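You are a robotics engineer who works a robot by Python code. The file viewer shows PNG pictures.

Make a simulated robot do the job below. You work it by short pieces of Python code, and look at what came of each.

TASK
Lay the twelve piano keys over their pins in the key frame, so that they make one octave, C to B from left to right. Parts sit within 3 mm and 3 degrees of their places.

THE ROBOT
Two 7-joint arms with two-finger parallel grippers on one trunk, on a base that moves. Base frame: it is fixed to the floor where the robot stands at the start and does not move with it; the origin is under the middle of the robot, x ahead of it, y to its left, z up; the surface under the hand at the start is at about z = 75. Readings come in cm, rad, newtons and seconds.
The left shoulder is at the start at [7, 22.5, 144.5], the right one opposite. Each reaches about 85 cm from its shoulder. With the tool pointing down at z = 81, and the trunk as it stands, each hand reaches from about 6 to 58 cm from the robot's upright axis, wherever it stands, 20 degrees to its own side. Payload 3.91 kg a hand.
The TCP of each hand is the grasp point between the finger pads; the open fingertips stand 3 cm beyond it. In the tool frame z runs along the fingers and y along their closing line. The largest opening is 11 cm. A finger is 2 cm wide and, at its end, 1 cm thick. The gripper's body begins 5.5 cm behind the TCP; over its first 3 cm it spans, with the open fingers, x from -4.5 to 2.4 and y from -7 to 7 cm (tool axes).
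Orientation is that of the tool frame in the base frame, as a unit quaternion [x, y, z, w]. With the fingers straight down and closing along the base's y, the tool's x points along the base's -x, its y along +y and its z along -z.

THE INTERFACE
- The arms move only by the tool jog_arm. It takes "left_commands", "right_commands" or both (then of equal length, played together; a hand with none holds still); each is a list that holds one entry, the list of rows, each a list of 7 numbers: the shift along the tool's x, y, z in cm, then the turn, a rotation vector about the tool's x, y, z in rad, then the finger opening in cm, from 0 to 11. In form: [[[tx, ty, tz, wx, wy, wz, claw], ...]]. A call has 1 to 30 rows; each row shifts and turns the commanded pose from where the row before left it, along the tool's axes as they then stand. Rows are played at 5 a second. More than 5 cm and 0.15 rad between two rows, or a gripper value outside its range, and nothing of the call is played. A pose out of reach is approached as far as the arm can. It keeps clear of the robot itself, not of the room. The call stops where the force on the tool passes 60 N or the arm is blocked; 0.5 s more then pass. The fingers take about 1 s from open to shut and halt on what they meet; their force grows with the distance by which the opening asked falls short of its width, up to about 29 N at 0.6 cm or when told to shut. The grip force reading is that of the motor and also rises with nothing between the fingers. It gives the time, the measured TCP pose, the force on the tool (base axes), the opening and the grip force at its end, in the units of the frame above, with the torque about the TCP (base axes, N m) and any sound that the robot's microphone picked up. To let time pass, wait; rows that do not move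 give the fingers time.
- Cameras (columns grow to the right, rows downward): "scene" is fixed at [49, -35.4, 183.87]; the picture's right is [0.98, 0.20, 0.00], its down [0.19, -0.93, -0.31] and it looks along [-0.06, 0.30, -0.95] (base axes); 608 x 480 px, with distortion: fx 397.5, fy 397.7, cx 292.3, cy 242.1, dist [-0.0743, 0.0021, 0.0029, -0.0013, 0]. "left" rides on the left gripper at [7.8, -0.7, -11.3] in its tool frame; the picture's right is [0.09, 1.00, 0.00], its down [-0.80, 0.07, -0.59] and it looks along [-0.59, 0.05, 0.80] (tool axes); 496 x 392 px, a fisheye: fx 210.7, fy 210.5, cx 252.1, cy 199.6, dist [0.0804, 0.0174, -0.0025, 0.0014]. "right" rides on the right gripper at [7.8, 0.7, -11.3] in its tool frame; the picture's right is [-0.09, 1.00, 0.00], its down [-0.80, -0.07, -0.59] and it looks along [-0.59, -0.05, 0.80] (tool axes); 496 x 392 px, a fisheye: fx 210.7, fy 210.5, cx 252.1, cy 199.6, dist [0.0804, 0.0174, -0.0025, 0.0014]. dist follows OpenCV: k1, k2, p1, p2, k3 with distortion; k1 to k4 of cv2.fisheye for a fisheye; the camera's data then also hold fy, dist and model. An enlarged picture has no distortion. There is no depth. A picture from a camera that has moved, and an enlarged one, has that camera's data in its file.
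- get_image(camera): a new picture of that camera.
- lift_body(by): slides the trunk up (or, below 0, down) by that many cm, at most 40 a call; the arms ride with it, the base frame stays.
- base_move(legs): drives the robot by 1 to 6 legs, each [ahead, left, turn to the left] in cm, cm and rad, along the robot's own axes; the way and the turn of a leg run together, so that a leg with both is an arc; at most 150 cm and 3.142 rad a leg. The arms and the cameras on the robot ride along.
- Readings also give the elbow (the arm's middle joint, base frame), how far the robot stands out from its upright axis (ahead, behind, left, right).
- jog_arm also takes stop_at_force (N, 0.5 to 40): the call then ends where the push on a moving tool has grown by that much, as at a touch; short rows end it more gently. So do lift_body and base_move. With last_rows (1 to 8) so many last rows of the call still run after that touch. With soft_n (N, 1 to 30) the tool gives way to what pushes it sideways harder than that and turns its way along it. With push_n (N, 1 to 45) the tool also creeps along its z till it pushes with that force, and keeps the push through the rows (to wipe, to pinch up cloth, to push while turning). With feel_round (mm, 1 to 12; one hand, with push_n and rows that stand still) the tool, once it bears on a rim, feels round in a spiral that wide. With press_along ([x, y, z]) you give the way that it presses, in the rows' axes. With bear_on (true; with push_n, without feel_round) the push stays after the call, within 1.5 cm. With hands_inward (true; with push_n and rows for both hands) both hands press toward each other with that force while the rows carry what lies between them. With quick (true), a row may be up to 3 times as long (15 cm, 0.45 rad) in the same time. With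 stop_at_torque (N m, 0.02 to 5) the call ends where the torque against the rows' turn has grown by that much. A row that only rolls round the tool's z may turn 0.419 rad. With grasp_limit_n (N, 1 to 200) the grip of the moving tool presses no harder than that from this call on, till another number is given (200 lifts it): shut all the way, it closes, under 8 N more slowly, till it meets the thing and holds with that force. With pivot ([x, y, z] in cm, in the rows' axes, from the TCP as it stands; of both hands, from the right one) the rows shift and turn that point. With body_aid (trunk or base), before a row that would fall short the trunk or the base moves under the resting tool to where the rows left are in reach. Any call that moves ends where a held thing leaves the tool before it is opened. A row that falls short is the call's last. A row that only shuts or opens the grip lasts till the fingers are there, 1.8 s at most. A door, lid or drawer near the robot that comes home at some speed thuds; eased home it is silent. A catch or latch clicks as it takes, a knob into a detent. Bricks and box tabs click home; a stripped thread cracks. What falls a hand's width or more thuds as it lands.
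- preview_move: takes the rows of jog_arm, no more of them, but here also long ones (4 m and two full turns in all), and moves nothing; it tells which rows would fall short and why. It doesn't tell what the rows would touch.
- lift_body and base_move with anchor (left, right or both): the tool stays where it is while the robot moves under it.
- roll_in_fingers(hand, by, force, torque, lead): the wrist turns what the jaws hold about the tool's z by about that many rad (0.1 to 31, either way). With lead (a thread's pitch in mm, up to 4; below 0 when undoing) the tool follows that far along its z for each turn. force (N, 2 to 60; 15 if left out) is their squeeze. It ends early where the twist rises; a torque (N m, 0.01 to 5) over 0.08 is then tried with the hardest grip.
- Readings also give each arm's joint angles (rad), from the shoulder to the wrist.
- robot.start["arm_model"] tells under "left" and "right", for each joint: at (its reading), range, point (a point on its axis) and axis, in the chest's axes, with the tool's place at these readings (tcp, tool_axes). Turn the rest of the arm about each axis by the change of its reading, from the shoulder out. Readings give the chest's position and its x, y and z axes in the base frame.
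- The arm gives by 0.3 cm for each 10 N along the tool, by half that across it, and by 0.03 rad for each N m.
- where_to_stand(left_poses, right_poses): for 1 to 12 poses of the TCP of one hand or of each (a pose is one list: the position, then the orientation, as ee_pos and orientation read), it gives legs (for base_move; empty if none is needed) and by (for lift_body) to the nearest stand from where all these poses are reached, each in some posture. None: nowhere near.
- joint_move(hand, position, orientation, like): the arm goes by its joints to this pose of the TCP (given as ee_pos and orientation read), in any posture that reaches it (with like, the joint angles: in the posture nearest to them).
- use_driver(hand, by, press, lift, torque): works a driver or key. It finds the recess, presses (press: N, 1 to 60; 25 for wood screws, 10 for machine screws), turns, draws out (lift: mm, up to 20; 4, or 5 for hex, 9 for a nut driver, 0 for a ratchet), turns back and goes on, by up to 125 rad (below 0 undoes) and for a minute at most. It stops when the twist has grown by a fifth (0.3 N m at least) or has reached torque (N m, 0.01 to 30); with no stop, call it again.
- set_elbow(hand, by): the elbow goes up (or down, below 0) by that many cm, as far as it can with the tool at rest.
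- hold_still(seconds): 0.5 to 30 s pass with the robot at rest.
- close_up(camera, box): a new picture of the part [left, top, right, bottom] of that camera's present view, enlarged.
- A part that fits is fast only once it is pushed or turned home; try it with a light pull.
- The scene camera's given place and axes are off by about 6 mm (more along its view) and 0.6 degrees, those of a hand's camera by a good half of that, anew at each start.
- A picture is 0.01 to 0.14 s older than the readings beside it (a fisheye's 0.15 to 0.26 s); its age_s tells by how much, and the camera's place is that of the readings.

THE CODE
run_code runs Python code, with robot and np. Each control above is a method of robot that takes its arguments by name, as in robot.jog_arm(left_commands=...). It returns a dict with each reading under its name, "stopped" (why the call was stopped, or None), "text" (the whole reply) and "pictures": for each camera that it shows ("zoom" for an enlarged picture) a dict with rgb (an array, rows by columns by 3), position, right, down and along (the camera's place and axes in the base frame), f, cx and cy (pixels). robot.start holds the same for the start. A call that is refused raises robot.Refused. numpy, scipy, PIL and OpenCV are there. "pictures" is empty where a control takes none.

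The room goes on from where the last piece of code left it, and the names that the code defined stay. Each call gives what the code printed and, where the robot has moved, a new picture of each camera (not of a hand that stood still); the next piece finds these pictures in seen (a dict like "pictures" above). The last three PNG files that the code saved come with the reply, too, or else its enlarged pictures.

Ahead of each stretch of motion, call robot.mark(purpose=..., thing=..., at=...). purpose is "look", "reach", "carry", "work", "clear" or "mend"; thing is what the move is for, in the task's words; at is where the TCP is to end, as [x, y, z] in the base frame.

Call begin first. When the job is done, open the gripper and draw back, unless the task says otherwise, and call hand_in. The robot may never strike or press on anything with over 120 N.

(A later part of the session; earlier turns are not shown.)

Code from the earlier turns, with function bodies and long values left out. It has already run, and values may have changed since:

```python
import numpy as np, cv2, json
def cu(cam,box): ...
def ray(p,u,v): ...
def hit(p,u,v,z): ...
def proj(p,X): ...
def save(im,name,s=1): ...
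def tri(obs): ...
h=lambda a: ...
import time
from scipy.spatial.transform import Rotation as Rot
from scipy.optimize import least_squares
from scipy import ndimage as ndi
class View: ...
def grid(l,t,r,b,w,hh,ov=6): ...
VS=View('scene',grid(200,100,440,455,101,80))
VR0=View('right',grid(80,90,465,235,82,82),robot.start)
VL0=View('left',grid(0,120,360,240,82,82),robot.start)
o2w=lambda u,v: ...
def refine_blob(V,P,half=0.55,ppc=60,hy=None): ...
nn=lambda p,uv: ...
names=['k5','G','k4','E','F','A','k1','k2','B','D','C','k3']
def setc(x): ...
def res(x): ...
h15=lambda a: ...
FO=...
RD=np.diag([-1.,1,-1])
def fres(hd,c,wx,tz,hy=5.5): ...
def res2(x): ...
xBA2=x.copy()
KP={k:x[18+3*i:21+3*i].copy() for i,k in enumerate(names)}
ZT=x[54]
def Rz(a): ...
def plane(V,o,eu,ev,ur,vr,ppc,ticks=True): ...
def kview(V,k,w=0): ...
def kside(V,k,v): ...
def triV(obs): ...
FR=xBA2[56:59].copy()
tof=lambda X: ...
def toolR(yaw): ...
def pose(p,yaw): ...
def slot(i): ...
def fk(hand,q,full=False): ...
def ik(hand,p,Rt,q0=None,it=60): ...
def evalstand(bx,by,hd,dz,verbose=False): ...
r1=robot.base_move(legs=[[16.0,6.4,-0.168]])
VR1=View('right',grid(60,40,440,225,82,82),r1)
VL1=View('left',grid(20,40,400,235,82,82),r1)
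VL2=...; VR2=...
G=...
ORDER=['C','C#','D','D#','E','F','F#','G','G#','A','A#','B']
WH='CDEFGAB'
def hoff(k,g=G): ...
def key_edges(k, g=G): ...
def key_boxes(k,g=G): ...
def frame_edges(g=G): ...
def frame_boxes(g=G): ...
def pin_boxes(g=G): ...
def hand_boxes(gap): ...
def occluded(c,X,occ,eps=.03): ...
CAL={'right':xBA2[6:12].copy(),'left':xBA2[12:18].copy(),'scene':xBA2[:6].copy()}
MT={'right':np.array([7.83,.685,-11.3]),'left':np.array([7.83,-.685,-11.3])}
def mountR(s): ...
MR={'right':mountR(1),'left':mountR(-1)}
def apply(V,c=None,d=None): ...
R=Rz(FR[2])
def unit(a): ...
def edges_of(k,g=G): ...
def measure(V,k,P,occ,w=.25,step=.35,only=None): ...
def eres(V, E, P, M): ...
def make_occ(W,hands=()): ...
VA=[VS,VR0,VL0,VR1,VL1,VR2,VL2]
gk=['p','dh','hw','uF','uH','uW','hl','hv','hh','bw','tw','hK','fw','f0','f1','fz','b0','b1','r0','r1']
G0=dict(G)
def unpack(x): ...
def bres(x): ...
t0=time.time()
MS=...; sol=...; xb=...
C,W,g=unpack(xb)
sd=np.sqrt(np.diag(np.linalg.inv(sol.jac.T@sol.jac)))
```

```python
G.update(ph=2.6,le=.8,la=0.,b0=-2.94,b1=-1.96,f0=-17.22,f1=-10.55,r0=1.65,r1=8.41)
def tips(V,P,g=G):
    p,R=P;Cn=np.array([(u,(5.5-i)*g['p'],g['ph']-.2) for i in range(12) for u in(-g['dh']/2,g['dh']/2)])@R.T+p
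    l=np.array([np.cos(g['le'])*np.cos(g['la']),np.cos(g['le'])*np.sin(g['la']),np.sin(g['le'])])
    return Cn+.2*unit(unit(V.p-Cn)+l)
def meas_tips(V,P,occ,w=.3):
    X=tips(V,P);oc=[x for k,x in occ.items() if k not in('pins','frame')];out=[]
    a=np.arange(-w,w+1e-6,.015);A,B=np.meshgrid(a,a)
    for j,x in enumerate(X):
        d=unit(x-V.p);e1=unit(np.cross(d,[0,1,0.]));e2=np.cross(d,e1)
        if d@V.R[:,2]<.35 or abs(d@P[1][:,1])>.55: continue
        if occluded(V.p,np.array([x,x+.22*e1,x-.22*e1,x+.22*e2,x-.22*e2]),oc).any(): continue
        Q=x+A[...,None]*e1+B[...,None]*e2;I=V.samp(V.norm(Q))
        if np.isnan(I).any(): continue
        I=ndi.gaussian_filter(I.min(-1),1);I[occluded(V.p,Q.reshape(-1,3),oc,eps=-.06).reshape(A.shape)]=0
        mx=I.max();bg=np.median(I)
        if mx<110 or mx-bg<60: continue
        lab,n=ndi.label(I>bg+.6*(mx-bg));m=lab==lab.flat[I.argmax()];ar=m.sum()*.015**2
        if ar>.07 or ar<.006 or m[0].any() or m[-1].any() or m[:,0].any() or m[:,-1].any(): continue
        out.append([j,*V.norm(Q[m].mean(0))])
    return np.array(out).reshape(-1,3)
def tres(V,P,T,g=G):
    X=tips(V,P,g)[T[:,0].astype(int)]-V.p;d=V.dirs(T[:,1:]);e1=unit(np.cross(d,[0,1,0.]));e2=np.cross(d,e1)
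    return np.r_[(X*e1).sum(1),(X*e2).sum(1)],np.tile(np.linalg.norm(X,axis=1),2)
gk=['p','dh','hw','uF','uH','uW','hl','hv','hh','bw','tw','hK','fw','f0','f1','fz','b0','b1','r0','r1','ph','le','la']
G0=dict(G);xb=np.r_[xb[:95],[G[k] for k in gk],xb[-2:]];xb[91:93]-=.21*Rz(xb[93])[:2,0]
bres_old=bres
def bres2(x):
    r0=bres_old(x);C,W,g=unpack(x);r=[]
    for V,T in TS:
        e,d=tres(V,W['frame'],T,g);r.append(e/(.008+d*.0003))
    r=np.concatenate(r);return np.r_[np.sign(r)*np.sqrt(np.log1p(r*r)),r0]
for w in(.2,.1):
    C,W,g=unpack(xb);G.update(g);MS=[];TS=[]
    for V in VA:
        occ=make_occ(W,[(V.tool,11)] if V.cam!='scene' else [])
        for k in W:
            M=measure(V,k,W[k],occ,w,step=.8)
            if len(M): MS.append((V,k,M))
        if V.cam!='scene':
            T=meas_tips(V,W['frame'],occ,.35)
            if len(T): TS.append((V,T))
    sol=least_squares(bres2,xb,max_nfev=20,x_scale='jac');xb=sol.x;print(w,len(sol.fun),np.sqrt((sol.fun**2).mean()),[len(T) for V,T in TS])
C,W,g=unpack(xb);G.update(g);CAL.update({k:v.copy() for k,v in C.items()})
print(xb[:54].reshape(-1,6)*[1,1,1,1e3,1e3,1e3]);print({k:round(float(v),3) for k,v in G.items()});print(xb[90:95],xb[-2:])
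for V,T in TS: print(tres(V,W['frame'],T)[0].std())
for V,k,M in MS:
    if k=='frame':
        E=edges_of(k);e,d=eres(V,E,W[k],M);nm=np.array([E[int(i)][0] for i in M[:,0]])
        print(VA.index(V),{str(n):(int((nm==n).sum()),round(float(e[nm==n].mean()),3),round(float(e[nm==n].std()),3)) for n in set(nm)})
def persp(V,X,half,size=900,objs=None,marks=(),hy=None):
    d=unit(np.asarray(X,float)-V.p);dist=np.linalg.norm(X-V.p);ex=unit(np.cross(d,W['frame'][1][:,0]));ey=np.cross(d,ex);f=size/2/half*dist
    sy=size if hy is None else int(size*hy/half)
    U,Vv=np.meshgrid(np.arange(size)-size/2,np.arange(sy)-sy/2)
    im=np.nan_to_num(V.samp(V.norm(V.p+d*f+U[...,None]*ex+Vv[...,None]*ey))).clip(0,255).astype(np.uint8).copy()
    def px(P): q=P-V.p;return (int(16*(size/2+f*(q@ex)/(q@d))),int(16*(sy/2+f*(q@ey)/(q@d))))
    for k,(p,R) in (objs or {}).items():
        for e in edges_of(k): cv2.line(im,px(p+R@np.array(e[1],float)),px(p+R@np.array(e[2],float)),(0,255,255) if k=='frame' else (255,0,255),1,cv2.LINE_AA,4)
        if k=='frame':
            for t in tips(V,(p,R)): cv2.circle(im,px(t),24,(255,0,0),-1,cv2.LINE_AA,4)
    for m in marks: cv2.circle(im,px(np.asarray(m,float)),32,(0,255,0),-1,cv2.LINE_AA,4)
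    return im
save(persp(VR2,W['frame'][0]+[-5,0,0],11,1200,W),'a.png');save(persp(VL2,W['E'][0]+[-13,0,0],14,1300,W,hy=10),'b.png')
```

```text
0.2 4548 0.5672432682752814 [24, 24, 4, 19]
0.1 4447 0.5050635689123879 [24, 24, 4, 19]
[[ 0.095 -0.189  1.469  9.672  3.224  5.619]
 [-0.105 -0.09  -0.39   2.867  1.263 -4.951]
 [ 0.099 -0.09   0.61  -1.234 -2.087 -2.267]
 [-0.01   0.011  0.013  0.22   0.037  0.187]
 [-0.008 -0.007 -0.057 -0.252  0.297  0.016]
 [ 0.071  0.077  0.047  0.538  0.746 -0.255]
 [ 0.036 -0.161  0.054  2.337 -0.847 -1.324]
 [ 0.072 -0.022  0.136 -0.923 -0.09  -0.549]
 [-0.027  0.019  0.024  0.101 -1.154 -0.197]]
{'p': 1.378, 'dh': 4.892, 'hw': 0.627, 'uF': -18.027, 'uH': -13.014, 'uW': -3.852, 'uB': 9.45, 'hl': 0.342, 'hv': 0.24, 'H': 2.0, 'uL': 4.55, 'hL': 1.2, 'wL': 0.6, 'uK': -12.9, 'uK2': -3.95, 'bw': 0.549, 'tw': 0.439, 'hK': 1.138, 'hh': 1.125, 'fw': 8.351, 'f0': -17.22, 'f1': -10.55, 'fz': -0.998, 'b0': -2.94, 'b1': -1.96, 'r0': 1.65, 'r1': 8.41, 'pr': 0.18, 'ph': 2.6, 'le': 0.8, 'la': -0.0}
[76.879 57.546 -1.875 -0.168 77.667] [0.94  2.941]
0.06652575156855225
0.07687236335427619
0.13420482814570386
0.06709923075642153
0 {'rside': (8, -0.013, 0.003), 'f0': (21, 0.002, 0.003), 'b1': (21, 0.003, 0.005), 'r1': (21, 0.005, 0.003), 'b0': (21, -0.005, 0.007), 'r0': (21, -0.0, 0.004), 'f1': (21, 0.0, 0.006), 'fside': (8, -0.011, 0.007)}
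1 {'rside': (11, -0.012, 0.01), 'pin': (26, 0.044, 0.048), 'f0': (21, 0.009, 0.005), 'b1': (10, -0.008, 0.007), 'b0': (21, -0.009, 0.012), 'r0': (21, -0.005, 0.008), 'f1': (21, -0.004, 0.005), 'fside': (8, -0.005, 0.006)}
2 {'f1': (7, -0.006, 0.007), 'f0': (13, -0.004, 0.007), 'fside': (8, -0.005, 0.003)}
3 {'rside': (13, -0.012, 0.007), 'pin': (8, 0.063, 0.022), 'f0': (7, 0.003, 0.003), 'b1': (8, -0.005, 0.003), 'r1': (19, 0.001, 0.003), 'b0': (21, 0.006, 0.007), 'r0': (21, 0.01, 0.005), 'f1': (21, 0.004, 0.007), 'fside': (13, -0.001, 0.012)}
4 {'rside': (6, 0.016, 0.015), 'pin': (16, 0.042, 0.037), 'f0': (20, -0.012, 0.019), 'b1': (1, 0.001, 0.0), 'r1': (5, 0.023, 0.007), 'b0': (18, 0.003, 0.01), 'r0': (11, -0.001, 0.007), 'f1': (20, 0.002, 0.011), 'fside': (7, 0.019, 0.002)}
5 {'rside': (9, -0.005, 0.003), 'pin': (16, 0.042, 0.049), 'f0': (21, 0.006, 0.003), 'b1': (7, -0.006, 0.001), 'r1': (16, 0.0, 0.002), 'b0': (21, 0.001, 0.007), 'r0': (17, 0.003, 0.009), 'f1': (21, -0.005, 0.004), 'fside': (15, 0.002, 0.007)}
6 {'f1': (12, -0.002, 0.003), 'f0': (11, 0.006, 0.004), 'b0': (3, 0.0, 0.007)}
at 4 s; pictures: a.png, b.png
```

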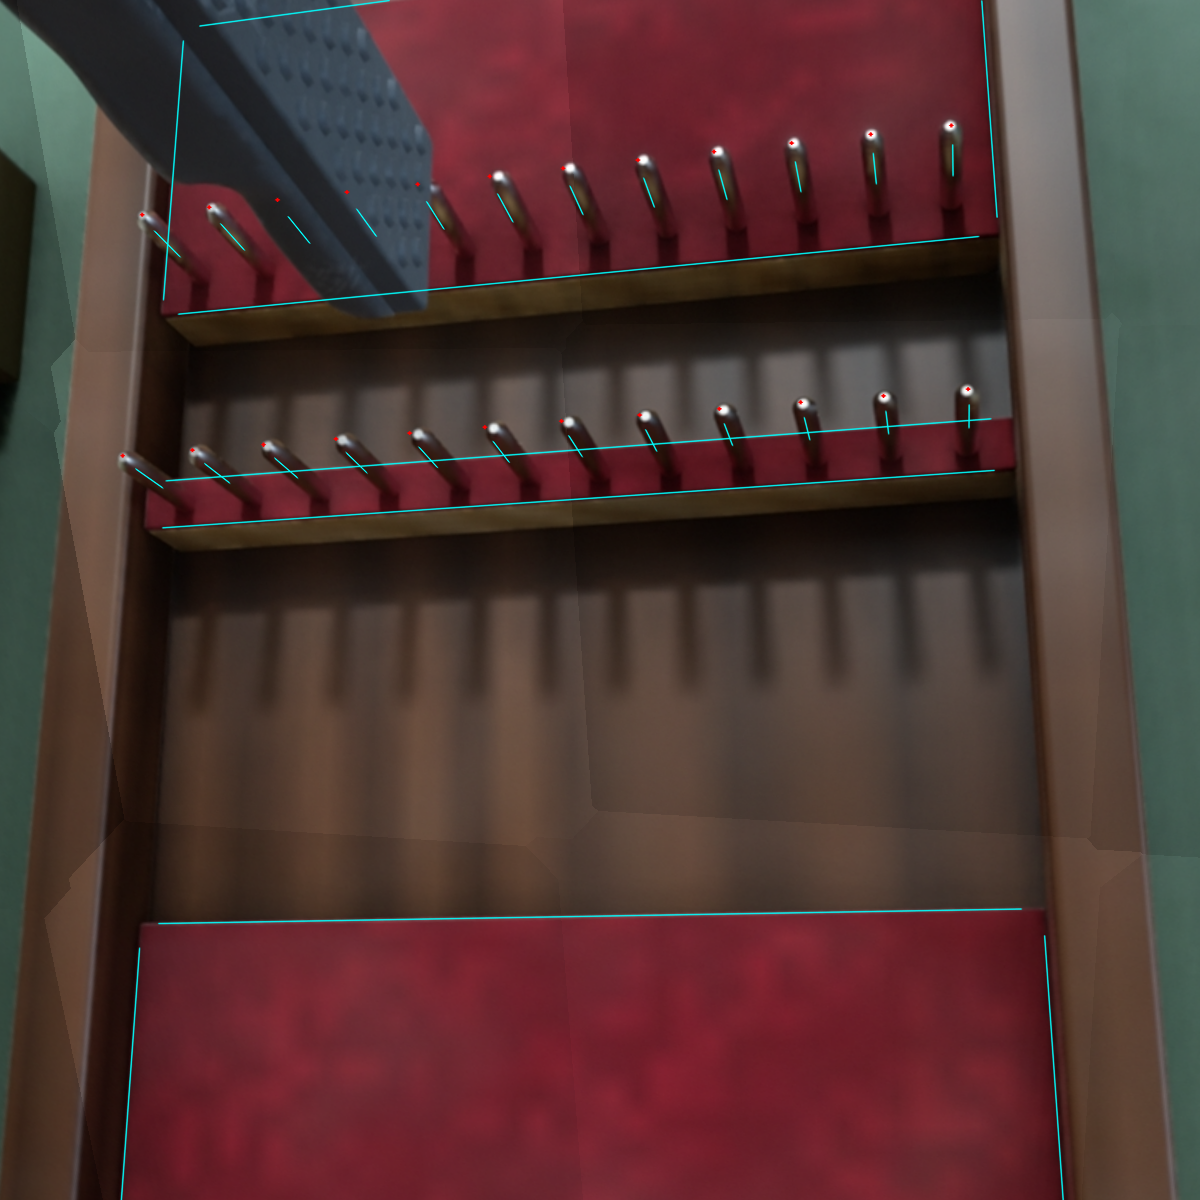

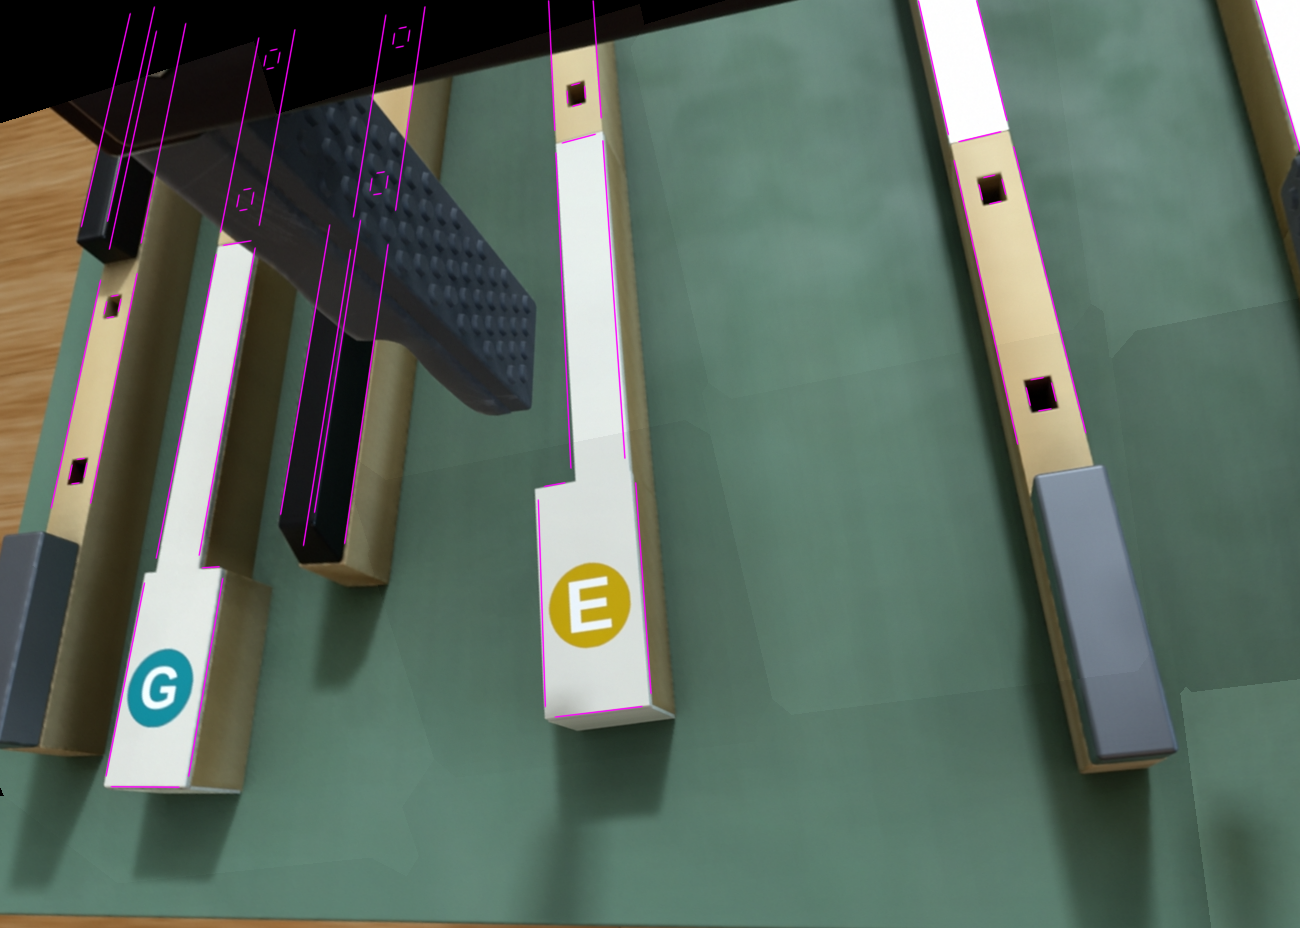

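```python
def pinv(i,g=G):
    w=g['W'];return 3.5*w-((i+.5)*3*w/5 if i<5 else 3*w+(i-4.5)*4*w/7)
def hoff(k,g=G): return (3-WH.index(k))*g['W']-pinv(ORDER.index(k),g)
def frame_edges(g=G):
    E=[];w=8.0
    for nm,z,s in(('f0',g['fz'],-1),('f1',g['fz'],1),('b0',0,-1),('b1',0,1),('r0',0,-1),('r1',0,1)):
        E.append((nm,(g[nm],-w,z),(g[nm],w,z),(s,0,0),'red'))
    for s in(1,-1):
        E.append(('fside',(-16.8,s*g['fw'],g['fz']),(-11,s*g['fw'],g['fz']),(0,s,0),'red'))
        E.append(('rside',(2,s*g['fw'],0),(8.1,s*g['fw'],0),(0,s,0),'red'))
    for i in range(12):
        for u in(-g['dh']/2,g['dh']/2):
            v=pinv(i,g);E.append(('pin',(u,v,.9),(u,v,2.0),(0,1,0),'pin'))
    return E
def pin_boxes(g=G):
    return [((u-.25,pinv(i)-.28,0),(u+.25,pinv(i)+.28,g['ph'])) for i in range(12) for u in(-g['dh']/2,g['dh']/2)]
def tips(V,P,g=G):
    p,R=P;Cn=np.array([(u,pinv(i,g),g['ph']-.2) for i in range(12) for u in(-g['dh']/2,g['dh']/2)])@R.T+p
    l=np.array([np.cos(g['le'])*np.cos(g['la']),np.cos(g['le'])*np.sin(g['la']),np.sin(g['le'])])
    return Cn+.2*unit(unit(V.p-Cn)+l)
def gn(f,x,it=6,eps=1e-5):
    # f gives (robust residuals, plain residuals)
    x=np.array(x,float)
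    for k in range(it):
        a,b=f(x);r=np.r_[a,b];J=np.stack([(np.concatenate(f(x+eps*e))-r)/eps for e in np.eye(len(x))],1);dx=np.zeros(len(x))
        for j in range(6):
            rr=(r+J@dx)[:len(a)];sc=max(1,4/(1+k*6+j));w=np.r_[1/(1+(rr/sc)**2),np.ones(len(b))];Hh=J.T@(J*w[:,None])+1e-6*np.eye(len(x));dx=-np.linalg.solve(Hh,J.T@(w*r))
        x=x+dx
        if np.abs(dx).max()<2e-4: break
    return x,np.linalg.inv(Hh),f(x)
G['W']=2.35;gk[0]='W';G0=dict(G);xb[95]=2.35
def bres3(x):
    C,W,g=unpack(x);E={k:edges_of(k,g) for k in W};r=[]
    for V,k,M in MS:
        e,d=eres(V,E[k],W[k],M);r.append(e/(.008+d*(.0001 if V.cam=='scene' else .0004)))
    for V,T in TS:
        e,d=tres(V,W['frame'],T,g);r.append(e/(.006+d*.0003))
    sv=np.concatenate([np.r_[[.03*s]*3,[.0005*s]*3] for s in (1,1,4,4,2,2)])
    return np.concatenate(r),np.r_[x[:18]/np.r_[.4,.4,.7,[.007]*3,[.22,.22,.4],[.004]*3,[.22,.22,.4],[.004]*3],x[18:54]/sv,(x[95:-2]-[G0[k] for k in gk])/.2,(g['b0']+g['b1']+g['dh'])/.02,
       fres('right',C['right'],*x[-2:])/1e-3,fres('left',C['left'],*x[-2:])/1e-3,(x[-2]-1)/.1,(x[-1]-3)/.1]
for w in(.2,.1,.08):
    C,W,g=unpack(xb);G.update(g);MS=[];TS=[]
    for V in VA:
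        occ=make_occ(W,[(V.tool,11)] if V.cam!='scene' else [])
        for k in W:
            M=measure(V,k,W[k],occ,w,step=.6)
            if len(M): MS.append((V,k,M))
        if V.cam!='scene':
            T=meas_tips(V,W['frame'],occ,.3)
            if len(T): TS.append((V,T))
    xb,cov,(ra,rb)=gn(bres3,xb,3);print(w,len(ra),np.median(np.abs(ra)))
C,W,g=unpack(xb);G.update(g);CAL.update({k:v.copy() for k,v in C.items()})
print(xb[:54].reshape(-1,6)*[1,1,1,1e3,1e3,1e3]);print({k:round(float(v),3) for k,v in G.items()});print(xb[90:95],xb[-2:],rb[-18:])
for V,T in TS: print(tres(V,W['frame'],T)[0].std())
print(tres(TS[-1][0],W['frame'],TS[-1][1])[0])
for kk in W:
    D={}
    for V,k,M in MS:
        if k==kk:
            E=edges_of(k)
            for m in M: D.setdefault(E[int(m[0])][0]+('%+d'%E[int(m[0])][3][1] if E[int(m[0])][0] in('head','tail','wood') else ''),[]).append(m[3])
    print(kk,{n:round(float(np.median(v)),3) for n,v in sorted(D.items())})
```

```text
0.2 5509 0.2535679974339914
0.1 5525 0.2539835607158412
0.08 5531 0.25420742608979385
[[-0.008 -0.246  1.496  9.117  4.167  5.436]
 [-0.103 -0.089 -0.381  3.093  1.167 -4.867]
 [ 0.093 -0.084  0.607 -0.883 -1.732 -2.123]
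 [-0.006  0.012  0.005  0.227  0.004  0.166]
 [-0.017 -0.006 -0.04  -0.185  0.111  0.077]
 [ 0.066  0.077  0.038  0.525  0.464 -0.234]
 [ 0.052 -0.161  0.032  1.866 -0.633 -1.529]
 [ 0.078 -0.022  0.129 -0.891  0.111 -0.524]
 [-0.01   0.009  0.001  0.138 -0.388 -0.408]]
{'p': 1.378, 'dh': 4.891, 'hw': 0.627, 'uF': -18.026, 'uH': -13.012, 'uW': -3.853, 'uB': 9.45, 'hl': 0.342, 'hv': 0.24, 'H': 2.0, 'uL': 4.55, 'hL': 1.2, 'wL': 0.6, 'uK': -12.9, 'uK2': -3.95, 'bw': 0.551, 'tw': 0.434, 'hK': 1.146, 'hh': 1.121, 'fw': 8.354, 'f0': -17.209, 'f1': -10.544, 'fz': -1.001, 'b0': -2.936, 'b1': -1.957, 'r0': 1.655, 'r1': 8.418, 'pr': 0.18, 'ph': 2.68, 'le': 1.377, 'la': -0.196, 'W': 2.347}
[76.865 57.542 -1.871 -0.168 77.653] [0.94  2.943] [ 0.733  0.318 -0.279 -0.294 -0.616 -0.319 -0.173 -0.411 -0.144  0.601 -0.244  0.328  0.101 -0.956  0.548  0.638 -0.603 -0.571]
0.004442935398547382
0.004086346979096153
0.05509853361712958
0.006409347045843206
[ 0.021  0.018  0.007  0.003  0.004  0.002  0.001 -0.004 -0.003 -0.003 -0.003 -0.002 -0.006 -0.001 -0.005 -0.    -0.007 -0.    -0.006 -0.014 -0.009 -0.002
 -0.     0.001  0.005 -0.003  0.007  0.005  0.005 -0.001  0.002 -0.001 -0.002 -0.001 -0.006 -0.003 -0.007 -0.002]
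k5 {'holeu': -0.003, 'holev': 0.004, 'kbase': -0.009, 'ktop': 0.006, 'wood+1': 0.001, 'wood-1': -0.006}
G {'front': -0.006, 'head+1': -0.003, 'head-1': -0.003, 'holeu': 0.002, 'holev': 0.007, 'shoulder': -0.016, 'tail+1': -0.004, 'tail-1': -0.004, 'wood+1': 0.009, 'wood-1': 0.003, 'ww': -0.012}
k4 {'holeu': 0.0, 'holev': 0.004, 'kbase': -0.002, 'ktop': 0.005, 'wood+1': -0.003, 'wood-1': 0.002}
E {'front': 0.005, 'head+1': 0.004, 'head-1': 0.01, 'holeu': 0.001, 'holev': 0.003, 'shoulder': -0.002, 'tail+1': 0.012, 'tail-1': 0.012, 'wood+1': -0.001, 'wood-1': -0.002, 'ww': 0.005}
F {'front': 0.006, 'head+1': 0.007, 'head-1': 0.004, 'holeu': -0.003, 'holev': -0.0, 'shoulder': 0.003, 'tail+1': 0.009, 'tail-1': 0.009, 'wood+1': -0.004, 'wood-1': -0.005, 'ww': 0.003}
A {'front': -0.004, 'head+1': -0.011, 'head-1': -0.011, 'holeu': -0.002, 'holev': -0.003, 'shoulder': -0.008, 'tail+1': -0.005, 'tail-1': -0.008, 'wood+1': -0.005, 'wood-1': -0.002, 'ww': -0.013}
k1 {'holeu': 0.001, 'holev': -0.002, 'kbase': -0.002, 'ktop': -0.002, 'wood+1': -0.007, 'wood-1': -0.007}
k2 {'holeu': -0.0, 'holev': -0.0, 'kbase': -0.006, 'ktop': -0.012, 'wood+1': -0.005, 'wood-1': -0.007}
B {'front': 0.005, 'head+1': 0.007, 'head-1': 0.003, 'holeu': -0.001, 'holev': 0.002, 'shoulder': 0.002, 'tail+1': 0.007, 'tail-1': 0.01, 'wood+1': 0.002, 'wood-1': -0.0, 'ww': 0.006}
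D {'front': -0.006, 'head+1': -0.005, 'head-1': -0.002, 'holeu': 0.002, 'holev': 0.005, 'shoulder': 0.0, 'tail+1': 0.012, 'tail-1': 0.003, 'wood+1': -0.001, 'wood-1': 0.007, 'ww': -0.005}
C {'front': 0.004, 'head+1': 0.003, 'head-1': 0.004, 'holeu': 0.003, 'holev': 0.004, 'shoulder': 0.008, 'tail+1': 0.007, 'tail-1': 0.012, 'wood+1': 0.003, 'wood-1': 0.002, 'ww': -0.002}
k3 {'holeu': 0.002, 'holev': 0.004, 'kbase': -0.017, 'ktop': -0.004, 'wood+1': 0.003, 'wood-1': -0.005}
frame {'b0': -0.0, 'b1': -0.002, 'f0': -0.001, 'f1': -0.0, 'fside': -0.002, 'pin': -0.002, 'r0': 0.0, 'r1': -0.001, 'rside': 0.001}
at 4 s; pictures: none, as the robot has not moved
```

```python
ZT=xb[90];TIP=2.96
def toolpose(hand):
    p=robot.get_image(camera=hand)['pictures'][hand]
    R0=Rot.from_matrix(np.stack([p['right'],p['down'],p['along']],1)).as_matrix();Rt=R0@MR[hand].T
    return np.array(p['position'])-Rt@MT[hand],Rt
def smooth(s): s=np.clip(s,0,1);return s*s*(3-2*s)
def path(P0,P1,via=(),rad=3.,g0=0,g1=0,rot=(0,1),grip=(0,1),vmax=4.2,acc=1.3,wmax=.14,dec=.8):
    pts=[np.array(P0[0],float)]+[np.array(v,float) for v in via]+[np.array(P1[0],float)];C=[pts[0]]
    rads=np.broadcast_to(rad,(max(1,len(via)),))
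    for a,b,c,r in zip(pts,pts[1:],pts[2:],rads):
        la,lc=np.linalg.norm(a-b),np.linalg.norm(c-b)
        s=b+unit(a-b)*min(r if a is pts[0] else 2*r,la*(.999 if a is pts[0] else .499));e=b+unit(c-b)*min(r if c is pts[-1] else 2*r,lc*(.999 if c is pts[-1] else .499))
        C+=[(1-t)**2*s+2*t*(1-t)*b+t*t*e for t in np.linspace(0,1,20)]
    C=np.array(C+[pts[-1]]);L=np.r_[0,np.cumsum(np.linalg.norm(np.diff(C,axis=0),axis=1))]
    s=np.linspace(0,1,800);X=np.stack([np.interp(s*L[-1],L,C[:,i]) for i in range(3)],1)
    if len(P1)>2: rv=np.array(P1[2],float);rest=Rot.from_matrix(P1[1]@(Rot.from_rotvec(rv).as_matrix()@P0[1]).T).as_rotvec()
    else: rv=Rot.from_matrix(P1[1]@P0[1].T).as_rotvec();rest=np.zeros(3)
    cm=lambda ab:(ab[0]/L[-1],1+ab[1]/L[-1]) if ab[1]<0 else ab
    rot=cm(rot);grip=cm(grip)
    fr=smooth((s-rot[0])/(rot[1]-rot[0]));fg=np.clip((s-grip[0])/(grip[1]-grip[0]),0,1)
    cost=np.r_[0,np.cumsum(np.maximum(np.diff(s)*L[-1],np.diff(fr)*np.linalg.norm(rv)*vmax/wmax))]+1e-9*s
    mid=(cost[1:]+cost[:-1])/2;v=np.minimum(vmax,np.minimum(np.sqrt(2*acc*mid),np.sqrt(2*dec*(cost[-1]-mid))))
    T=np.r_[0,np.cumsum(np.diff(cost)/v)];n=max(1,int(np.ceil(T[-1])));out=[]
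    for t in np.arange(1,n+1)/n*T[-1]:
        f=np.interp(t,T,fr)
        out.append((np.array([np.interp(t,T,X[:,i]) for i in range(3)]),Rot.from_rotvec(rest*f).as_matrix()@Rot.from_rotvec(rv*f).as_matrix()@P0[1],g0+(g1-g0)*np.interp(t,T,fg)))
    return out
def torows(P0,tr):
    p,R=P0[:2];rows=[]
    for q,Q,g in tr:
        rows.append([float(a) for a in [*(R.T@(q-p)),*Rot.from_matrix(R.T@Q).as_rotvec(),g]]);p,R=q,Q
    return rows
LAST={}
def show(r,hand):
    print(hand,'t',r['t'],'pos',r[hand+'_ee_pos'],'F',r[hand+'_wrist_force'],'T',r[hand+'_torque'],'gap',r[hand+'_finger_gap'],r[hand+'_finger_force'],'stop',r['stopped'],'q',r[hand+'_joint angles'])
    ex=[l for l in r['text'].split('\n') if not l.startswith(('t:','left_','right_','trunk','robot x','stands','chest'))]
    if ex: print(ex)
def play(hand,rows,**kw):
    for i in range(0,len(rows),30):
        r=robot.jog_arm(**{hand+'_commands':[rows[i:i+30]]},**kw);LAST[hand]=r;show(r,hand)
        if r['stopped']: break
    return r
def perr(P,Q):
    Rf=W['frame'][1];return np.r_[(P[0]-Q[0])@Rf,Rot.from_matrix(P[1]@Q[1].T).as_rotvec()@Rf*1000]
def grasp_pose(k,u=0,depth=1.0):
    p,R=W[k];return p+R@[u,0,TIP-depth],R@RD
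up=lambda z:np.array([0,0,z],float)
P0=toolpose('right');P1=grasp_pose('C')
tr=path(P0,P1,[P1[0]+up(7)],3.5,11,3.0,rot=(0,-4),grip=(0,.6));rows=torows(P0,tr);print(len(rows))
print(robot.preview_move(right_commands=[rows])['text'])
robot.mark(purpose='reach',thing='piano key C',at=P1[0].tolist())
r=play('right',rows);print(perr(toolpose('right'),P1))
```

```text
14
right hand would fall short: row 2, 3, 4, 5, 6, 7, 8, 9, 10 (row 2: the arm would meet the robot's body; short by 1.7 cm and 0.0 rad; another posture of the arm reaches the last pose; with body_aid the robot looks for a place from which the rows are in reach)
right t 6.5 pos [51.68, -9.58, 94.36] F [0.7, -0.5, -0.2] T [0.01, 0.02, 0.01] gap 10.11 0.1 stop None q [-0.134, -0.08, -0.318, 2.059, -0.305, -1.974, 0.588]
["right hand out of reach, approached as far as the arm can: row 2 (row 2: the arm would meet the robot's body; short by 1.7 cm and 0.0 rad)", "right joints allow a turn about the tool's z of: [2.793, 0.0]"]
[-4.951 31.976 15.664 -1.936  0.205 -1.071]
at 6 s; pictures: scene, right
```

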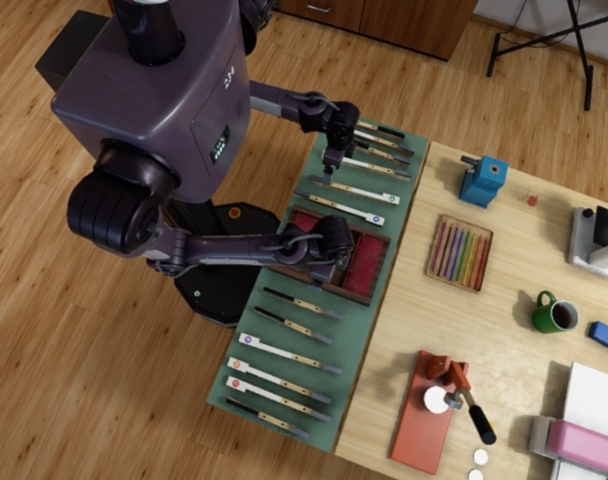

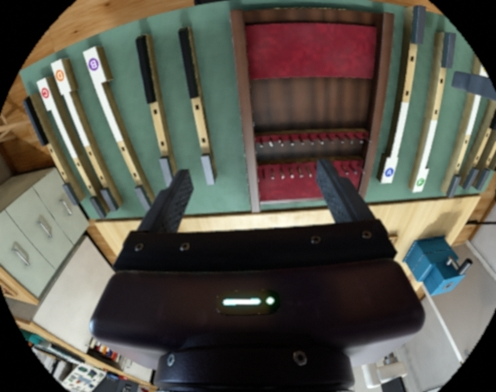

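```python
robot.mark(purpose='reach',thing='piano key C',at=P1[0].tolist())
r=robot.set_elbow(hand='right',by=5);print(r['text'])
P0=toolpose('right')
tr=path(P0,P1,[P1[0]+up(7)],3.5,10.1,3.0,rot=(0,-4),grip=(0,.6));rows=torows(P0,tr);print(len(rows))
pv=robot.preview_move(right_commands=[rows]);print(pv)
def slot_pose(i,lift=0,dv=0,dyaw=0):
    p,R=W['frame'];return p+R@[0,pinv(i)+dv,G['H']+lift],Rz(dyaw)@R
s0=slot_pose(0)[0]+up(2);Rf=W['frame'][1]@RD
full=[(P1[0]+up(7),P1[1],3),(P1[0],P1[1],3),(P1[0]+up(8),P1[1],3),(s0+up(6),Rf,3),(s0,Rf,3),(s0+up(6),Rf,3),(grasp_pose('D')[0]+up(7),Rf,3),(grasp_pose('D')[0],Rf,3)]
print(robot.preview_move(right_commands=[torows(P0,full)])['text'])
```

```text
t: 6.9
left_ee_pos: [49.56, 23.0, 85.73]
left_orientation: [0.085, 0.996, -0.001, -0.001]
left_wrist_force: [0.7, 0.2, 0.2]
left_torque: [-0.04, 0.03, -0.05]
left_finger_gap: 11.02
left_finger_force: 0.1
left_joint angles: [-0.541, -0.017, 0.028, 2.168, 0.003, -1.627, -0.037]
left_elbow: [13.73, 28.1, 104.59]
right_ee_pos: [51.69, -9.57, 94.32]
right_orientation: [0.084, 0.996, -0.001, -0.001]
right_wrist_force: [0.1, -0.3, 0.1]
right_torque: [0.03, 0.0, 0.0]
right_finger_gap: 10.11
right_finger_force: 0.0
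right_joint angles: [-0.134, -0.08, -0.318, 2.058, -0.305, -1.972, 0.59]
right_elbow: [18.31, -14.97, 101.9]
right hand out of reach, approached as far as the arm can: row 1
trunk travel left (down, up): [-81.0, 13.0]
robot x, y, heading: [16.7, 5.11, -0.164]
stands out: [42.2, 26.5, 30.3, 28.4]
chest position: [16.89, 5.06, 131.48]
chest axes: [[0.9857, -0.1684, -0.0017], [0.1684, 0.9857, -0.0005], [0.0018, 0.0002, 1.0]]
14
{'stopped': None, 'text': "right hand would fall short: row 2, 3, 4, 5, 6, 7, 8, 9, 10 (row 2: the arm would meet the robot's body; short by 1.8 cm and 0.0 rad; another posture of the arm reaches the last pose; with body_aid the robot looks for a place from which the rows are in reach)", 'right hand would fall short': "row 2, 3, 4, 5, 6, 7, 8, 9, 10 (row 2: the arm would meet the robot's body; short by 1.8 cm and 0.0 rad; another posture of the arm reaches the last pose; with body_aid the robot looks for a place from which the rows are in reach)", 'pictures': {}}
right hand would fall short: row 1, 2, 3, 4, 5, 6, 7, 8 (row 1: the arm would meet the robot's body; short by 33.5 cm and 0.0 rad; another posture of the arm reaches the last pose; with body_aid the robot looks for a place from which the rows are in reach)
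at 7 s; pictures: scene
```

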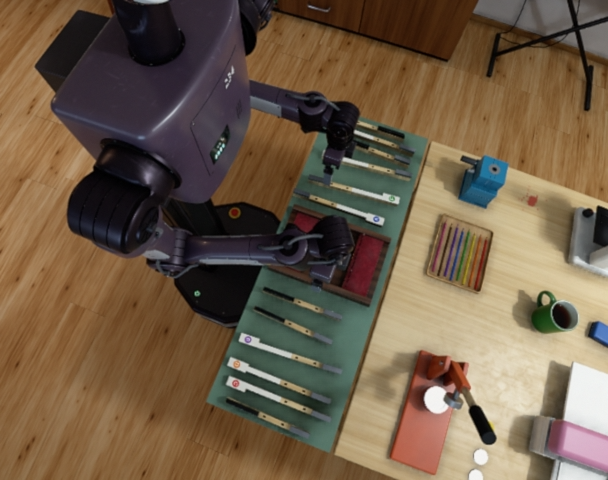

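```python
def prev(hand,P0,tr):
    return robot.preview_move(**{hand+'_commands':[torows(P0,tr)]})['text']
for via in ([0,0,-5],[2,-2,-6],[4,-3,-5],[0,-5,-6],[5,0,-3]):
    tr=path(P0,P1,[P0[0]+via,P1[0]+up(7)],3.5,10.1,3.0,rot=(0,-4),grip=(0,.6))
    print(via,len(tr),prev('right',P0,tr));print('   ',prev('right',P0,tr+full[2:]))
PL=toolpose('left')
def cyc(k,i,sgn=0):
    g=grasp_pose(k);s=slot_pose(i)[0]+up(2);o=[]
    mid=[(g[0]+up(9),Rz(sgn*1.57)@Rf,3)] if sgn else []
    return mid+[(g[0]+up(7),g[1],3),(g[0],g[1],3),(g[0]+up(9),g[1],3)]+mid+[(s+up(6),Rf,3),(s,Rf,3),(s+up(6),Rf,3)]
print(prev('left',PL,cyc('E',4)+cyc('F',5,-1)+cyc('G',7)+cyc('A',9,-1)))
print(prev('left',PL,cyc('E',4)+cyc('k5',5,1)))
```

```text
[0, 0, -5] 14 right hand would fall short: row 5, 6, 7, 8, 9, 10 (row 5: the arm would meet the robot's body; short by 3.9 cm and 0.0 rad; another posture of the arm reaches the last pose; with body_aid the robot looks for a place from which the rows are in reach)
    right hand would fall short: row 5, 6, 7, 8, 9, 10, 11, 12, 13, 14, 15, 16, 17, 18, 19, 20 (row 5: the arm would meet the robot's body; short by 3.9 cm and 0.0 rad; another posture of the arm reaches the last pose; with body_aid the robot looks for a place from which the rows are in reach)
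[2, -2, -6] 14 right hand would fall short: row 5, 6, 7, 8, 9, 10 (row 5: the arm would meet the robot's body; short by 2.0 cm and 0.0 rad; another posture of the arm reaches the last pose; with body_aid the robot looks for a place from which the rows are in reach)
    right hand would fall short: row 5, 6, 7, 8, 9, 10, 11, 12, 13, 14, 15, 16, 17, 18, 19, 20 (row 5: the arm would meet the robot's body; short by 2.0 cm and 0.0 rad; another posture of the arm reaches the last pose; with body_aid the robot looks for a place from which the rows are in reach)
[4, -3, -5] 14 right hand would fall short: row 5, 6, 7, 8, 9, 10 (row 5: the arm would meet the robot's body; short by 4.0 cm and 0.0 rad; another posture of the arm reaches the last pose; with body_aid the robot looks for a place from which the rows are in reach)
    right hand would fall short: row 5, 6, 7, 8, 9, 10, 11, 12, 13, 14, 15, 16, 17, 18, 19, 20 (row 5: the arm would meet the robot's body; short by 4.0 cm and 0.0 rad; another posture of the arm reaches the last pose; with body_aid the robot looks for a place from which the rows are in reach)
[0, -5, -6] 14 right hand would fall short: row 5, 6, 7, 8, 9, 10 (row 5: the arm would meet the robot's body; short by 3.4 cm and 0.0 rad; another posture of the arm reaches the last pose; with body_aid the robot looks for a place from which the rows are in reach)
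    right hand would fall short: row 5, 6, 7, 8, 9, 10, 11, 12, 13, 14, 15, 16, 17, 18, 19, 20 (row 5: the arm would meet the robot's body; short by 3.4 cm and 0.0 rad; another posture of the arm reaches the last pose; with body_aid the robot looks for a place from which the rows are in reach)
[5, 0, -3] 15 right hand would fall short: row 4, 5, 6, 7, 8, 9, 10 (row 4: the arm would meet the robot's body; short by 1.7 cm and 0.0 rad; another posture of the arm reaches the last pose; with body_aid the robot looks for a place from which the rows are in reach)
    right hand would fall short: row 4, 5, 6, 7, 8, 9, 10, 11, 12, 13, 14, 15, 16, 17, 18, 19, 20, 21 (row 4: the arm would meet the robot's body; short by 1.7 cm and 0.0 rad; another posture of the arm reaches the last pose; with body_aid the robot looks for a place from which the rows are in reach)
left hand would fall short: row 1, 2, 3, 4, 5, 7, 8, 9, 10, 11, 12, 15, 16, 17, 18, 19, 20, 21, 22, 23, 24, 25, 26, 27, 28 (row 1: the arm would meet the robot's body; short by 12.7 cm and 0.07 rad; the last pose is in reach with the trunk moved by -30.0 cm; with body_aid the robot looks for a place from which the rows are in reach)
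left hand would fall short: row 1, 2, 3, 4, 5, 14 (row 1: the arm would meet the robot's body; short by 12.7 cm and 0.07 rad; the last pose is in reach with the trunk moved by -5.0 cm; with body_aid the robot looks for a place from which the rows are in reach)
at 7 s; pictures: scene
```

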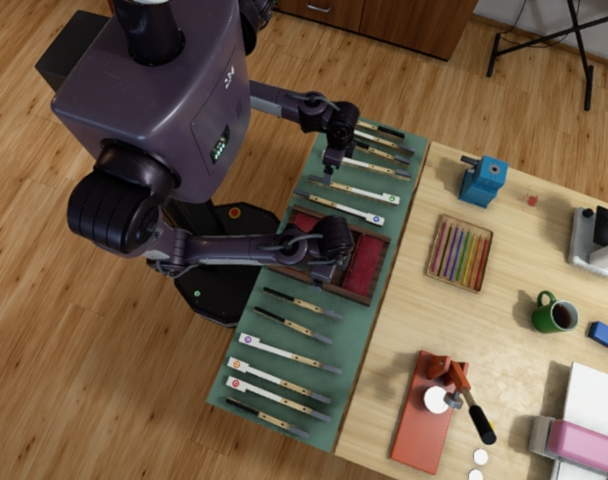

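```python
def chest(r):
    return np.array(r['chest position']),Rot.from_matrix(np.array(r['chest axes']).T).as_matrix()
CH=chest(r)
def ik2(hand,P,q2,q0=None):
    p=CH[1].T@(P[0]-CH[0]);Rt=CH[1].T@P[1]
    def f(q):
        x,R=fk(hand,q);return np.r_[(x-p)/30,Rot.from_matrix(Rt@R.T).as_rotvec(),(q[1]-q2)*.3]
    s=least_squares(f,q0 if q0 is not None else [0,q2,0,1.5,0,-1.5,0]);return s.x,s.cost,CH[0]+CH[1]@fk(hand,s.x,True)[2][3]
for hand,L in (('right',[('C',(P1[0]+up(6),P1[1])),('k1',grasp_pose('k1')),('s0',(s0,Rf)),('s11',(slot_pose(11)[0]+up(2),Rf))]),('left',[('E',grasp_pose('E')),('F',(grasp_pose('F')[0],Rf)),('G',grasp_pose('G')),('s9',(slot_pose(9)[0]+up(2),Rf))])):
    for nm,P in L:
        for q2 in (.2,.5,.8):
            q,c,e=ik2(hand,P,q2);print(hand,nm,q.round(2),round(c,6),e.round(0))
# what a least-norm step would have done
q=np.array([-0.11,-0.028,-0.398,2.059,-0.175,-1.974,0.555]);x_,R_,P_,A_=fk('right',q,True)
J=np.vstack([np.cross(A_,x_-P_).T,A_.T]);dq=np.array([-0.134,-0.08,-0.318,2.059,-0.305,-1.974,0.588])-q
print(np.linalg.pinv(J)@J@dq,dq,np.linalg.svd(J)[2][-1])
```

```text
right C [ 0.12  0.2   0.13  1.49  1.24 -1.76 -1.39] 0.0 [ 24. -25. 103.]
right C [ 0.23  0.5  -0.3   1.29  1.87 -2.14 -1.71] 0.0 [ 25. -33. 106.]
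right C [ 0.21  0.8  -0.16  1.4  -1.54 -0.76  1.54] 0.0 [ 22. -40. 111.]
right k1 [-0.01  0.2  -0.19  1.59 -1.43 -1.37  1.63] 0.0 [ 20. -24. 102.]
right k1 [ 0.22  0.5  -0.63  1.6  -1.42 -1.03  2.  ] 0.0 [ 25. -33. 106.]
right k1 [ 0.81  0.72 -1.5   1.67 -1.13 -0.58  2.36] 0.000301 [ 34. -39. 115.]
right s0 [ 0.92 -0.01 -1.44  1.08 -1.31 -0.63  2.53] 0.002449 [ 44. -20. 113.]
right s0 [ 0.92  0.03 -1.45  1.15 -1.29 -0.62  2.54] 0.0116 [ 44. -21. 113.]
right s0 [ 0.91  0.08 -1.46  1.21 -1.27 -0.61  2.55] 0.027614 [ 43. -23. 113.]
right s11 [ 0.    0.03 -0.51  1.62  0.37 -1.61  0.14] 0.001449 [ 22. -19. 101.]
right s11 [ 0.75  0.22 -1.64  1.18  2.19 -2.52 -0.79] 0.003983 [ 39. -26. 110.]
right s11 [ 0.02  0.09 -0.62  1.65  0.55 -1.63  0.07] 0.025185 [ 22. -20. 102.]
left E [ 0.09  0.2   0.25  1.39 -1.3  -1.39  1.11] 0.0 [ 33.  32. 102.]
left E [ 0.17  0.5  -0.14  1.36 -1.4  -1.05  1.52] 0.0 [ 36.  39. 106.]
left E [ 0.4   0.8  -0.72  1.4  -1.26 -0.65  1.81] 0.0 [ 41.  45. 112.]
left F [-0.2   0.2   0.    1.73 -1.39 -1.37  1.43] 0.0 [ 25.  33. 102.]
left F [-0.06  0.5  -0.32  1.73 -1.42 -1.11  1.79] 0.0 [ 30.  40. 105.]
left F [ 0.27  0.8  -0.86  1.76 -1.25 -0.81  2.07] 0.0 [ 38.  45. 111.]
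left G [ 0.08  0.2   0.52  1.34 -1.15 -1.43  0.59] 0.0 [ 33.  32. 103.]
left G [ 0.1   0.5   0.17  1.27 -1.37 -1.09  1.09] 0.0 [ 34.  40. 106.]
left G [ 0.18  0.8  -0.29  1.3  -1.29 -0.71  1.37] 0.0 [ 37.  46. 111.]
left s9 [ 0.16 -0.1  -0.64  1.39 -0.23 -1.56  0.88] 0.004293 [ 33.  21. 102.]
left s9 [ 0.15 -0.07 -0.66  1.42 -0.27 -1.55  0.93] 0.015978 [ 33.  22. 102.]
left s9 [ 0.15 -0.04 -0.67  1.44 -0.37 -1.53  1.04] 0.035004 [ 33.  23. 102.]
[-0.005 -0.     0.029  0.003 -0.002  0.004 -0.029] [-0.024 -0.052  0.08   0.    -0.13   0.     0.033] [-0.117 -0.322  0.314 -0.017 -0.796 -0.027  0.386]
at 7 s; pictures: none, as the robot has not moved
```

```python
def line(P,d,n): return [(P[0]+Rz(-.168)@np.array(d,float)*(i+1)/n,P[1],3) for i in range(n)]
for d in ([15,0,0],[0,15,0],[0,-15,0],[-10,0,0],[0,0,-10],[0,0,10],[15,0,-7],[15,-10,0],[0,0,0]):
    print(d,prev('left',PL,line(PL,d,15))[:230])
for d in ([15,0,0],[0,12,0],[0,-15,0],[-10,0,0],[0,0,-15],[0,0,0]):
    print('R',d,prev('right',P0,line(P0,d,15))[:230])
# a higher trunk is previewed as lower targets
def shift(tr,d): return [(p+d,R,g) for p,R,g in tr]
for dz in (0,-4,-7,-10,-13):
    print(dz,'L',prev('left',PL,[(PL[0]+up(dz),PL[1],3)]+shift(cyc('E',0)+cyc('G',0),up(dz)))[:250])
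    print(dz,'R',prev('right',P0,[(P0[0]+up(dz-7),P0[1],3)]+shift(full,up(dz)))[:250])
```

```text
[15, 0, 0] left hand would fall short: row 3, 4, 5, 6, 7, 8, 9, 10, 11, 12, 13, 14, 15 (row 3: the arm would meet the robot's body; short by 0.7 cm and 0.0 rad; another posture of the arm reaches the last pose; with body_aid the robot looks 
[0, 15, 0] every row is in reach
[0, -15, 0] every row is in reach
[-10, 0, 0] every row is in reach
[0, 0, -10] every row is in reach
[0, 0, 10] left hand would fall short: row 2, 3, 4, 5, 6, 7, 8, 9, 10, 11, 12, 13, 14, 15 (row 2: the arm would meet the robot's body; short by 0.3 cm and 0.0 rad; another posture of the arm reaches the last pose; with body_aid the robot loo
[15, 0, -7] every row is in reach
[15, -10, 0] every row is in reach
[0, 0, 0] every row is in reach
R [15, 0, 0] right hand would fall short: row 4, 5, 6, 7, 8, 9, 10, 11, 12, 13, 14, 15 (row 4: the arm would meet the robot's body; short by 0.6 cm and 0.0 rad; another posture of the arm reaches the last pose; with body_aid the robot looks fo
R [0, 12, 0] every row is in reach
R [0, -15, 0] right hand would fall short: row 1, 2, 3, 4, 5, 6, 7, 8, 9, 10, 11, 12, 13, 14, 15 (row 1: the arm would meet the robot's body; short by 1.0 cm and 0.0 rad; another posture of the arm reaches the last pose; with body_aid the robot
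R [-10, 0, 0] every row is in reach
R [0, 0, -15] every row is in reach
R [0, 0, 0] every row is in reach
0 L left hand would fall short: row 2, 3, 4, 5, 6, 7, 8, 9, 10, 11 (row 2: the arm would meet the robot's body; short by 12.7 cm and 0.07 rad; another posture of the arm reaches the last pose; with body_aid the robot looks for a place from which the rows
0 R right hand would fall short: row 2, 3, 4, 5, 6, 7, 8 (row 2: the arm would meet the robot's body; short by 24.2 cm and 0.0 rad; another posture of the arm reaches the last pose; with body_aid the robot looks for a place from which the rows are in rea
-4 L left hand would fall short: row 5, 6, 11, 12 (row 5: the arm would meet the robot's body; short by 20.6 cm and 0.07 rad; another posture of the arm reaches the last pose; with body_aid the robot looks for a place from which the rows are in reach)
-4 R right hand would fall short: row 5, 6, 7 (row 5: the arm would meet the robot's body; short by 2.0 cm and 0.0 rad; another posture of the arm reaches the last pose; with body_aid the robot looks for a place from which the rows are in reach)
-7 L every row is in reach
-7 R right hand would fall short: row 5 (row 5: the arm would meet the robot's body; short by 1.7 cm and 0.0 rad; another posture of the arm reaches the last pose; with body_aid the robot looks for a place from which the rows are in reach)
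-10 L every row is in reach
-10 R right hand would fall short: row 5 (row 5: the arm would meet the robot's body; short by 2.0 cm and 0.0 rad; another posture of the arm reaches the last pose; with body_aid the robot looks for a place from which the rows are in reach)
-13 L every row is in reach
-13 R right hand would fall short: row 5, 6 (row 5: the arm would meet the robot's body; short by 2.4 cm and 0.0 rad; another posture of the arm reaches the last pose; with body_aid the robot looks for a place from which the rows are in reach)
at 7 s; pictures: scene
```

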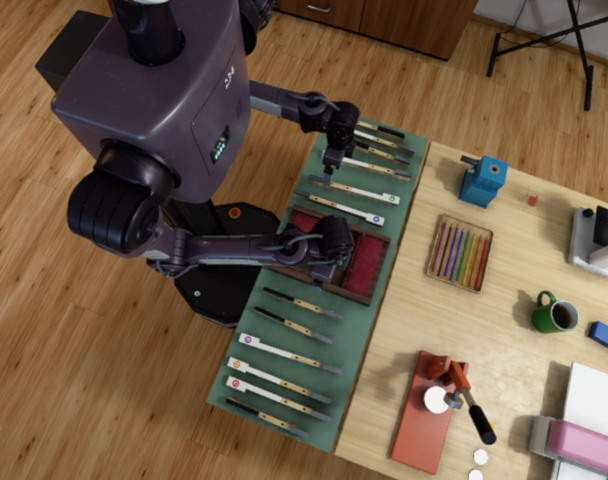

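```python
import re
def cyc(k,i,sgn=0,u=0):
    g=grasp_pose(k,u);s=slot_pose(i)[0]+up(2)+W['frame'][1]@[u,0,0]
    mid=[(g[0]+up(7),Rz(sgn*1.57)@Rf,3)] if sgn else []
    return mid+[(g[0]+up(5),g[1],3),(g[0],g[1],3),(g[0]+up(7),g[1],3)]+mid+[(s+up(5),Rf,3),(s,Rf,3),(s+up(5),Rf,3)]
def ok(t):
    if 'every' in t: return 'ok'
    m=re.search(r'short: (row [\d, ]+)\((.*?short by [\d.]+ cm and [\d.]+ rad)',t);return (m.group(1)[:24]+m.group(2)) if m else t
for dx,dy,dz in ((3,0,10),(5,0,10),(5,0,13),(3,1.5,10),(7,0,13),(5,1,12)):
    d=-(Rz(-.168)@[dx,dy,dz]);print('---',dx,dy,dz)
    for k,i,u in (('C',0,0),('k3',1,-5),('k1',10,-5)):
        print(' R',k,ok(prev('right',P0,[(P0[0]+d+up(-7),P0[1],3)]+shift(cyc(k,i,0,u),d))))
    for k,i,s in (('G',7,0),('F',5,-1),('A',9,-1),('k5',8,1)):
        print(' L',k,ok(prev('left',PL,[(PL[0]+d,PL[1],3)]+shift(cyc('E',4)+cyc(k,i,s),d))))
```

```text
--- 3 0 10
 R C row 6 row 6: the arm would meet the robot's body; short by 1.2 cm and 0.0 rad
 R k3 ok
 R k1 ok
 L G row 5, 7, 11, 12, 13 row 5: the arm would meet the other arm; short by 0.3 cm and 0.0 rad
 L F row 5, 7, 13, 14, 15 row 5: the arm would meet the other arm; short by 0.3 cm and 0.0 rad
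 L A row 5, 7, 13, 14, 15 row 5: the arm would meet the other arm; short by 0.3 cm and 0.0 rad
 L k5 row 5, 7, 13, 14, 15 row 5: the arm would meet the other arm; short by 0.3 cm and 0.0 rad
--- 5 0 10
 R C ok
 R k3 ok
 R k1 ok
 L G row 5, 7, 11, 12, 13 row 5: the arm would meet the other arm; short by 0.3 cm and 0.0 rad
 L F row 5, 7, 13, 14, 15 row 5: the arm would meet the other arm; short by 0.3 cm and 0.0 rad
 L A row 5, 7, 13, 14, 15 row 5: the arm would meet the other arm; short by 0.3 cm and 0.0 rad
 L k5 row 5, 7, 13, 14, 15 row 5: the arm would meet the other arm; short by 0.3 cm and 0.0 rad
--- 5 0 13
 R C row 6 row 6: the arm would meet the robot's body; short by 2.5 cm and 0.0 rad
 R k3 ok
 R k1 ok
 L G row 11, 12, 13 row 11: the arm would meet the other arm; short by 4.3 cm and 0.0 rad
 L F row 13, 14, 15 row 13: the arm would meet the other arm; short by 1.5 cm and 0.105 rad
 L A row 13, 14, 15 row 13: the arm would meet the other arm; short by 6.6 cm and 0.471 rad
 L k5 row 13, 14, 15 row 13: the arm would meet the other arm; short by 5.5 cm and 0.175 rad
--- 3 1.5 10
 R C ok
 R k3 ok
 R k1 ok
 L G row 5, 6, 7, 11, 12, 13 row 5: the arm would meet the other arm; short by 1.7 cm and 0.0 rad
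 L F row 5, 6, 7, 8, 13, 14, row 5: the arm would meet the other arm; short by 1.7 cm and 0.0 rad
 L A row 5, 6, 7, 8, 13, 14, row 5: the arm would meet the other arm; short by 1.7 cm and 0.0 rad
 L k5 row 5, 6, 7, 13, 14, 15 row 5: the arm would meet the other arm; short by 1.7 cm and 0.0 rad
--- 7 0 13
 R C ok
 R k3 ok
 R k1 ok
 L G row 11, 12, 13 row 11: the arm would meet the other arm; short by 4.2 cm and 0.0 rad
 L F row 13, 14, 15 row 13: the arm would meet the other arm; short by 1.1 cm and 0.07 rad
 L A row 13, 14, 15 row 13: the arm would meet the other arm; short by 4.6 cm and 0.314 rad
 L k5 row 13, 14, 15 row 13: the arm would meet the other arm; short by 4.9 cm and 0.157 rad
--- 5 1 12
 R C ok
 R k3 ok
 R k1 ok
 L G row 5, 6, 7, 11, 12, 13 row 5: the arm would meet the other arm; short by 1.2 cm and 0.0 rad
 L F row 5, 6, 7, 13, 14, 15 row 5: the arm would meet the other arm; short by 1.2 cm and 0.0 rad
 L A row 5, 6, 7, 8, 13, 14, row 5: the arm would meet the other arm; short by 1.2 cm and 0.0 rad
 L k5 row 5, 6, 7, 13, 14, 15 row 5: the arm would meet the other arm; short by 1.2 cm and 0.0 rad
at 7 s; pictures: scene
```

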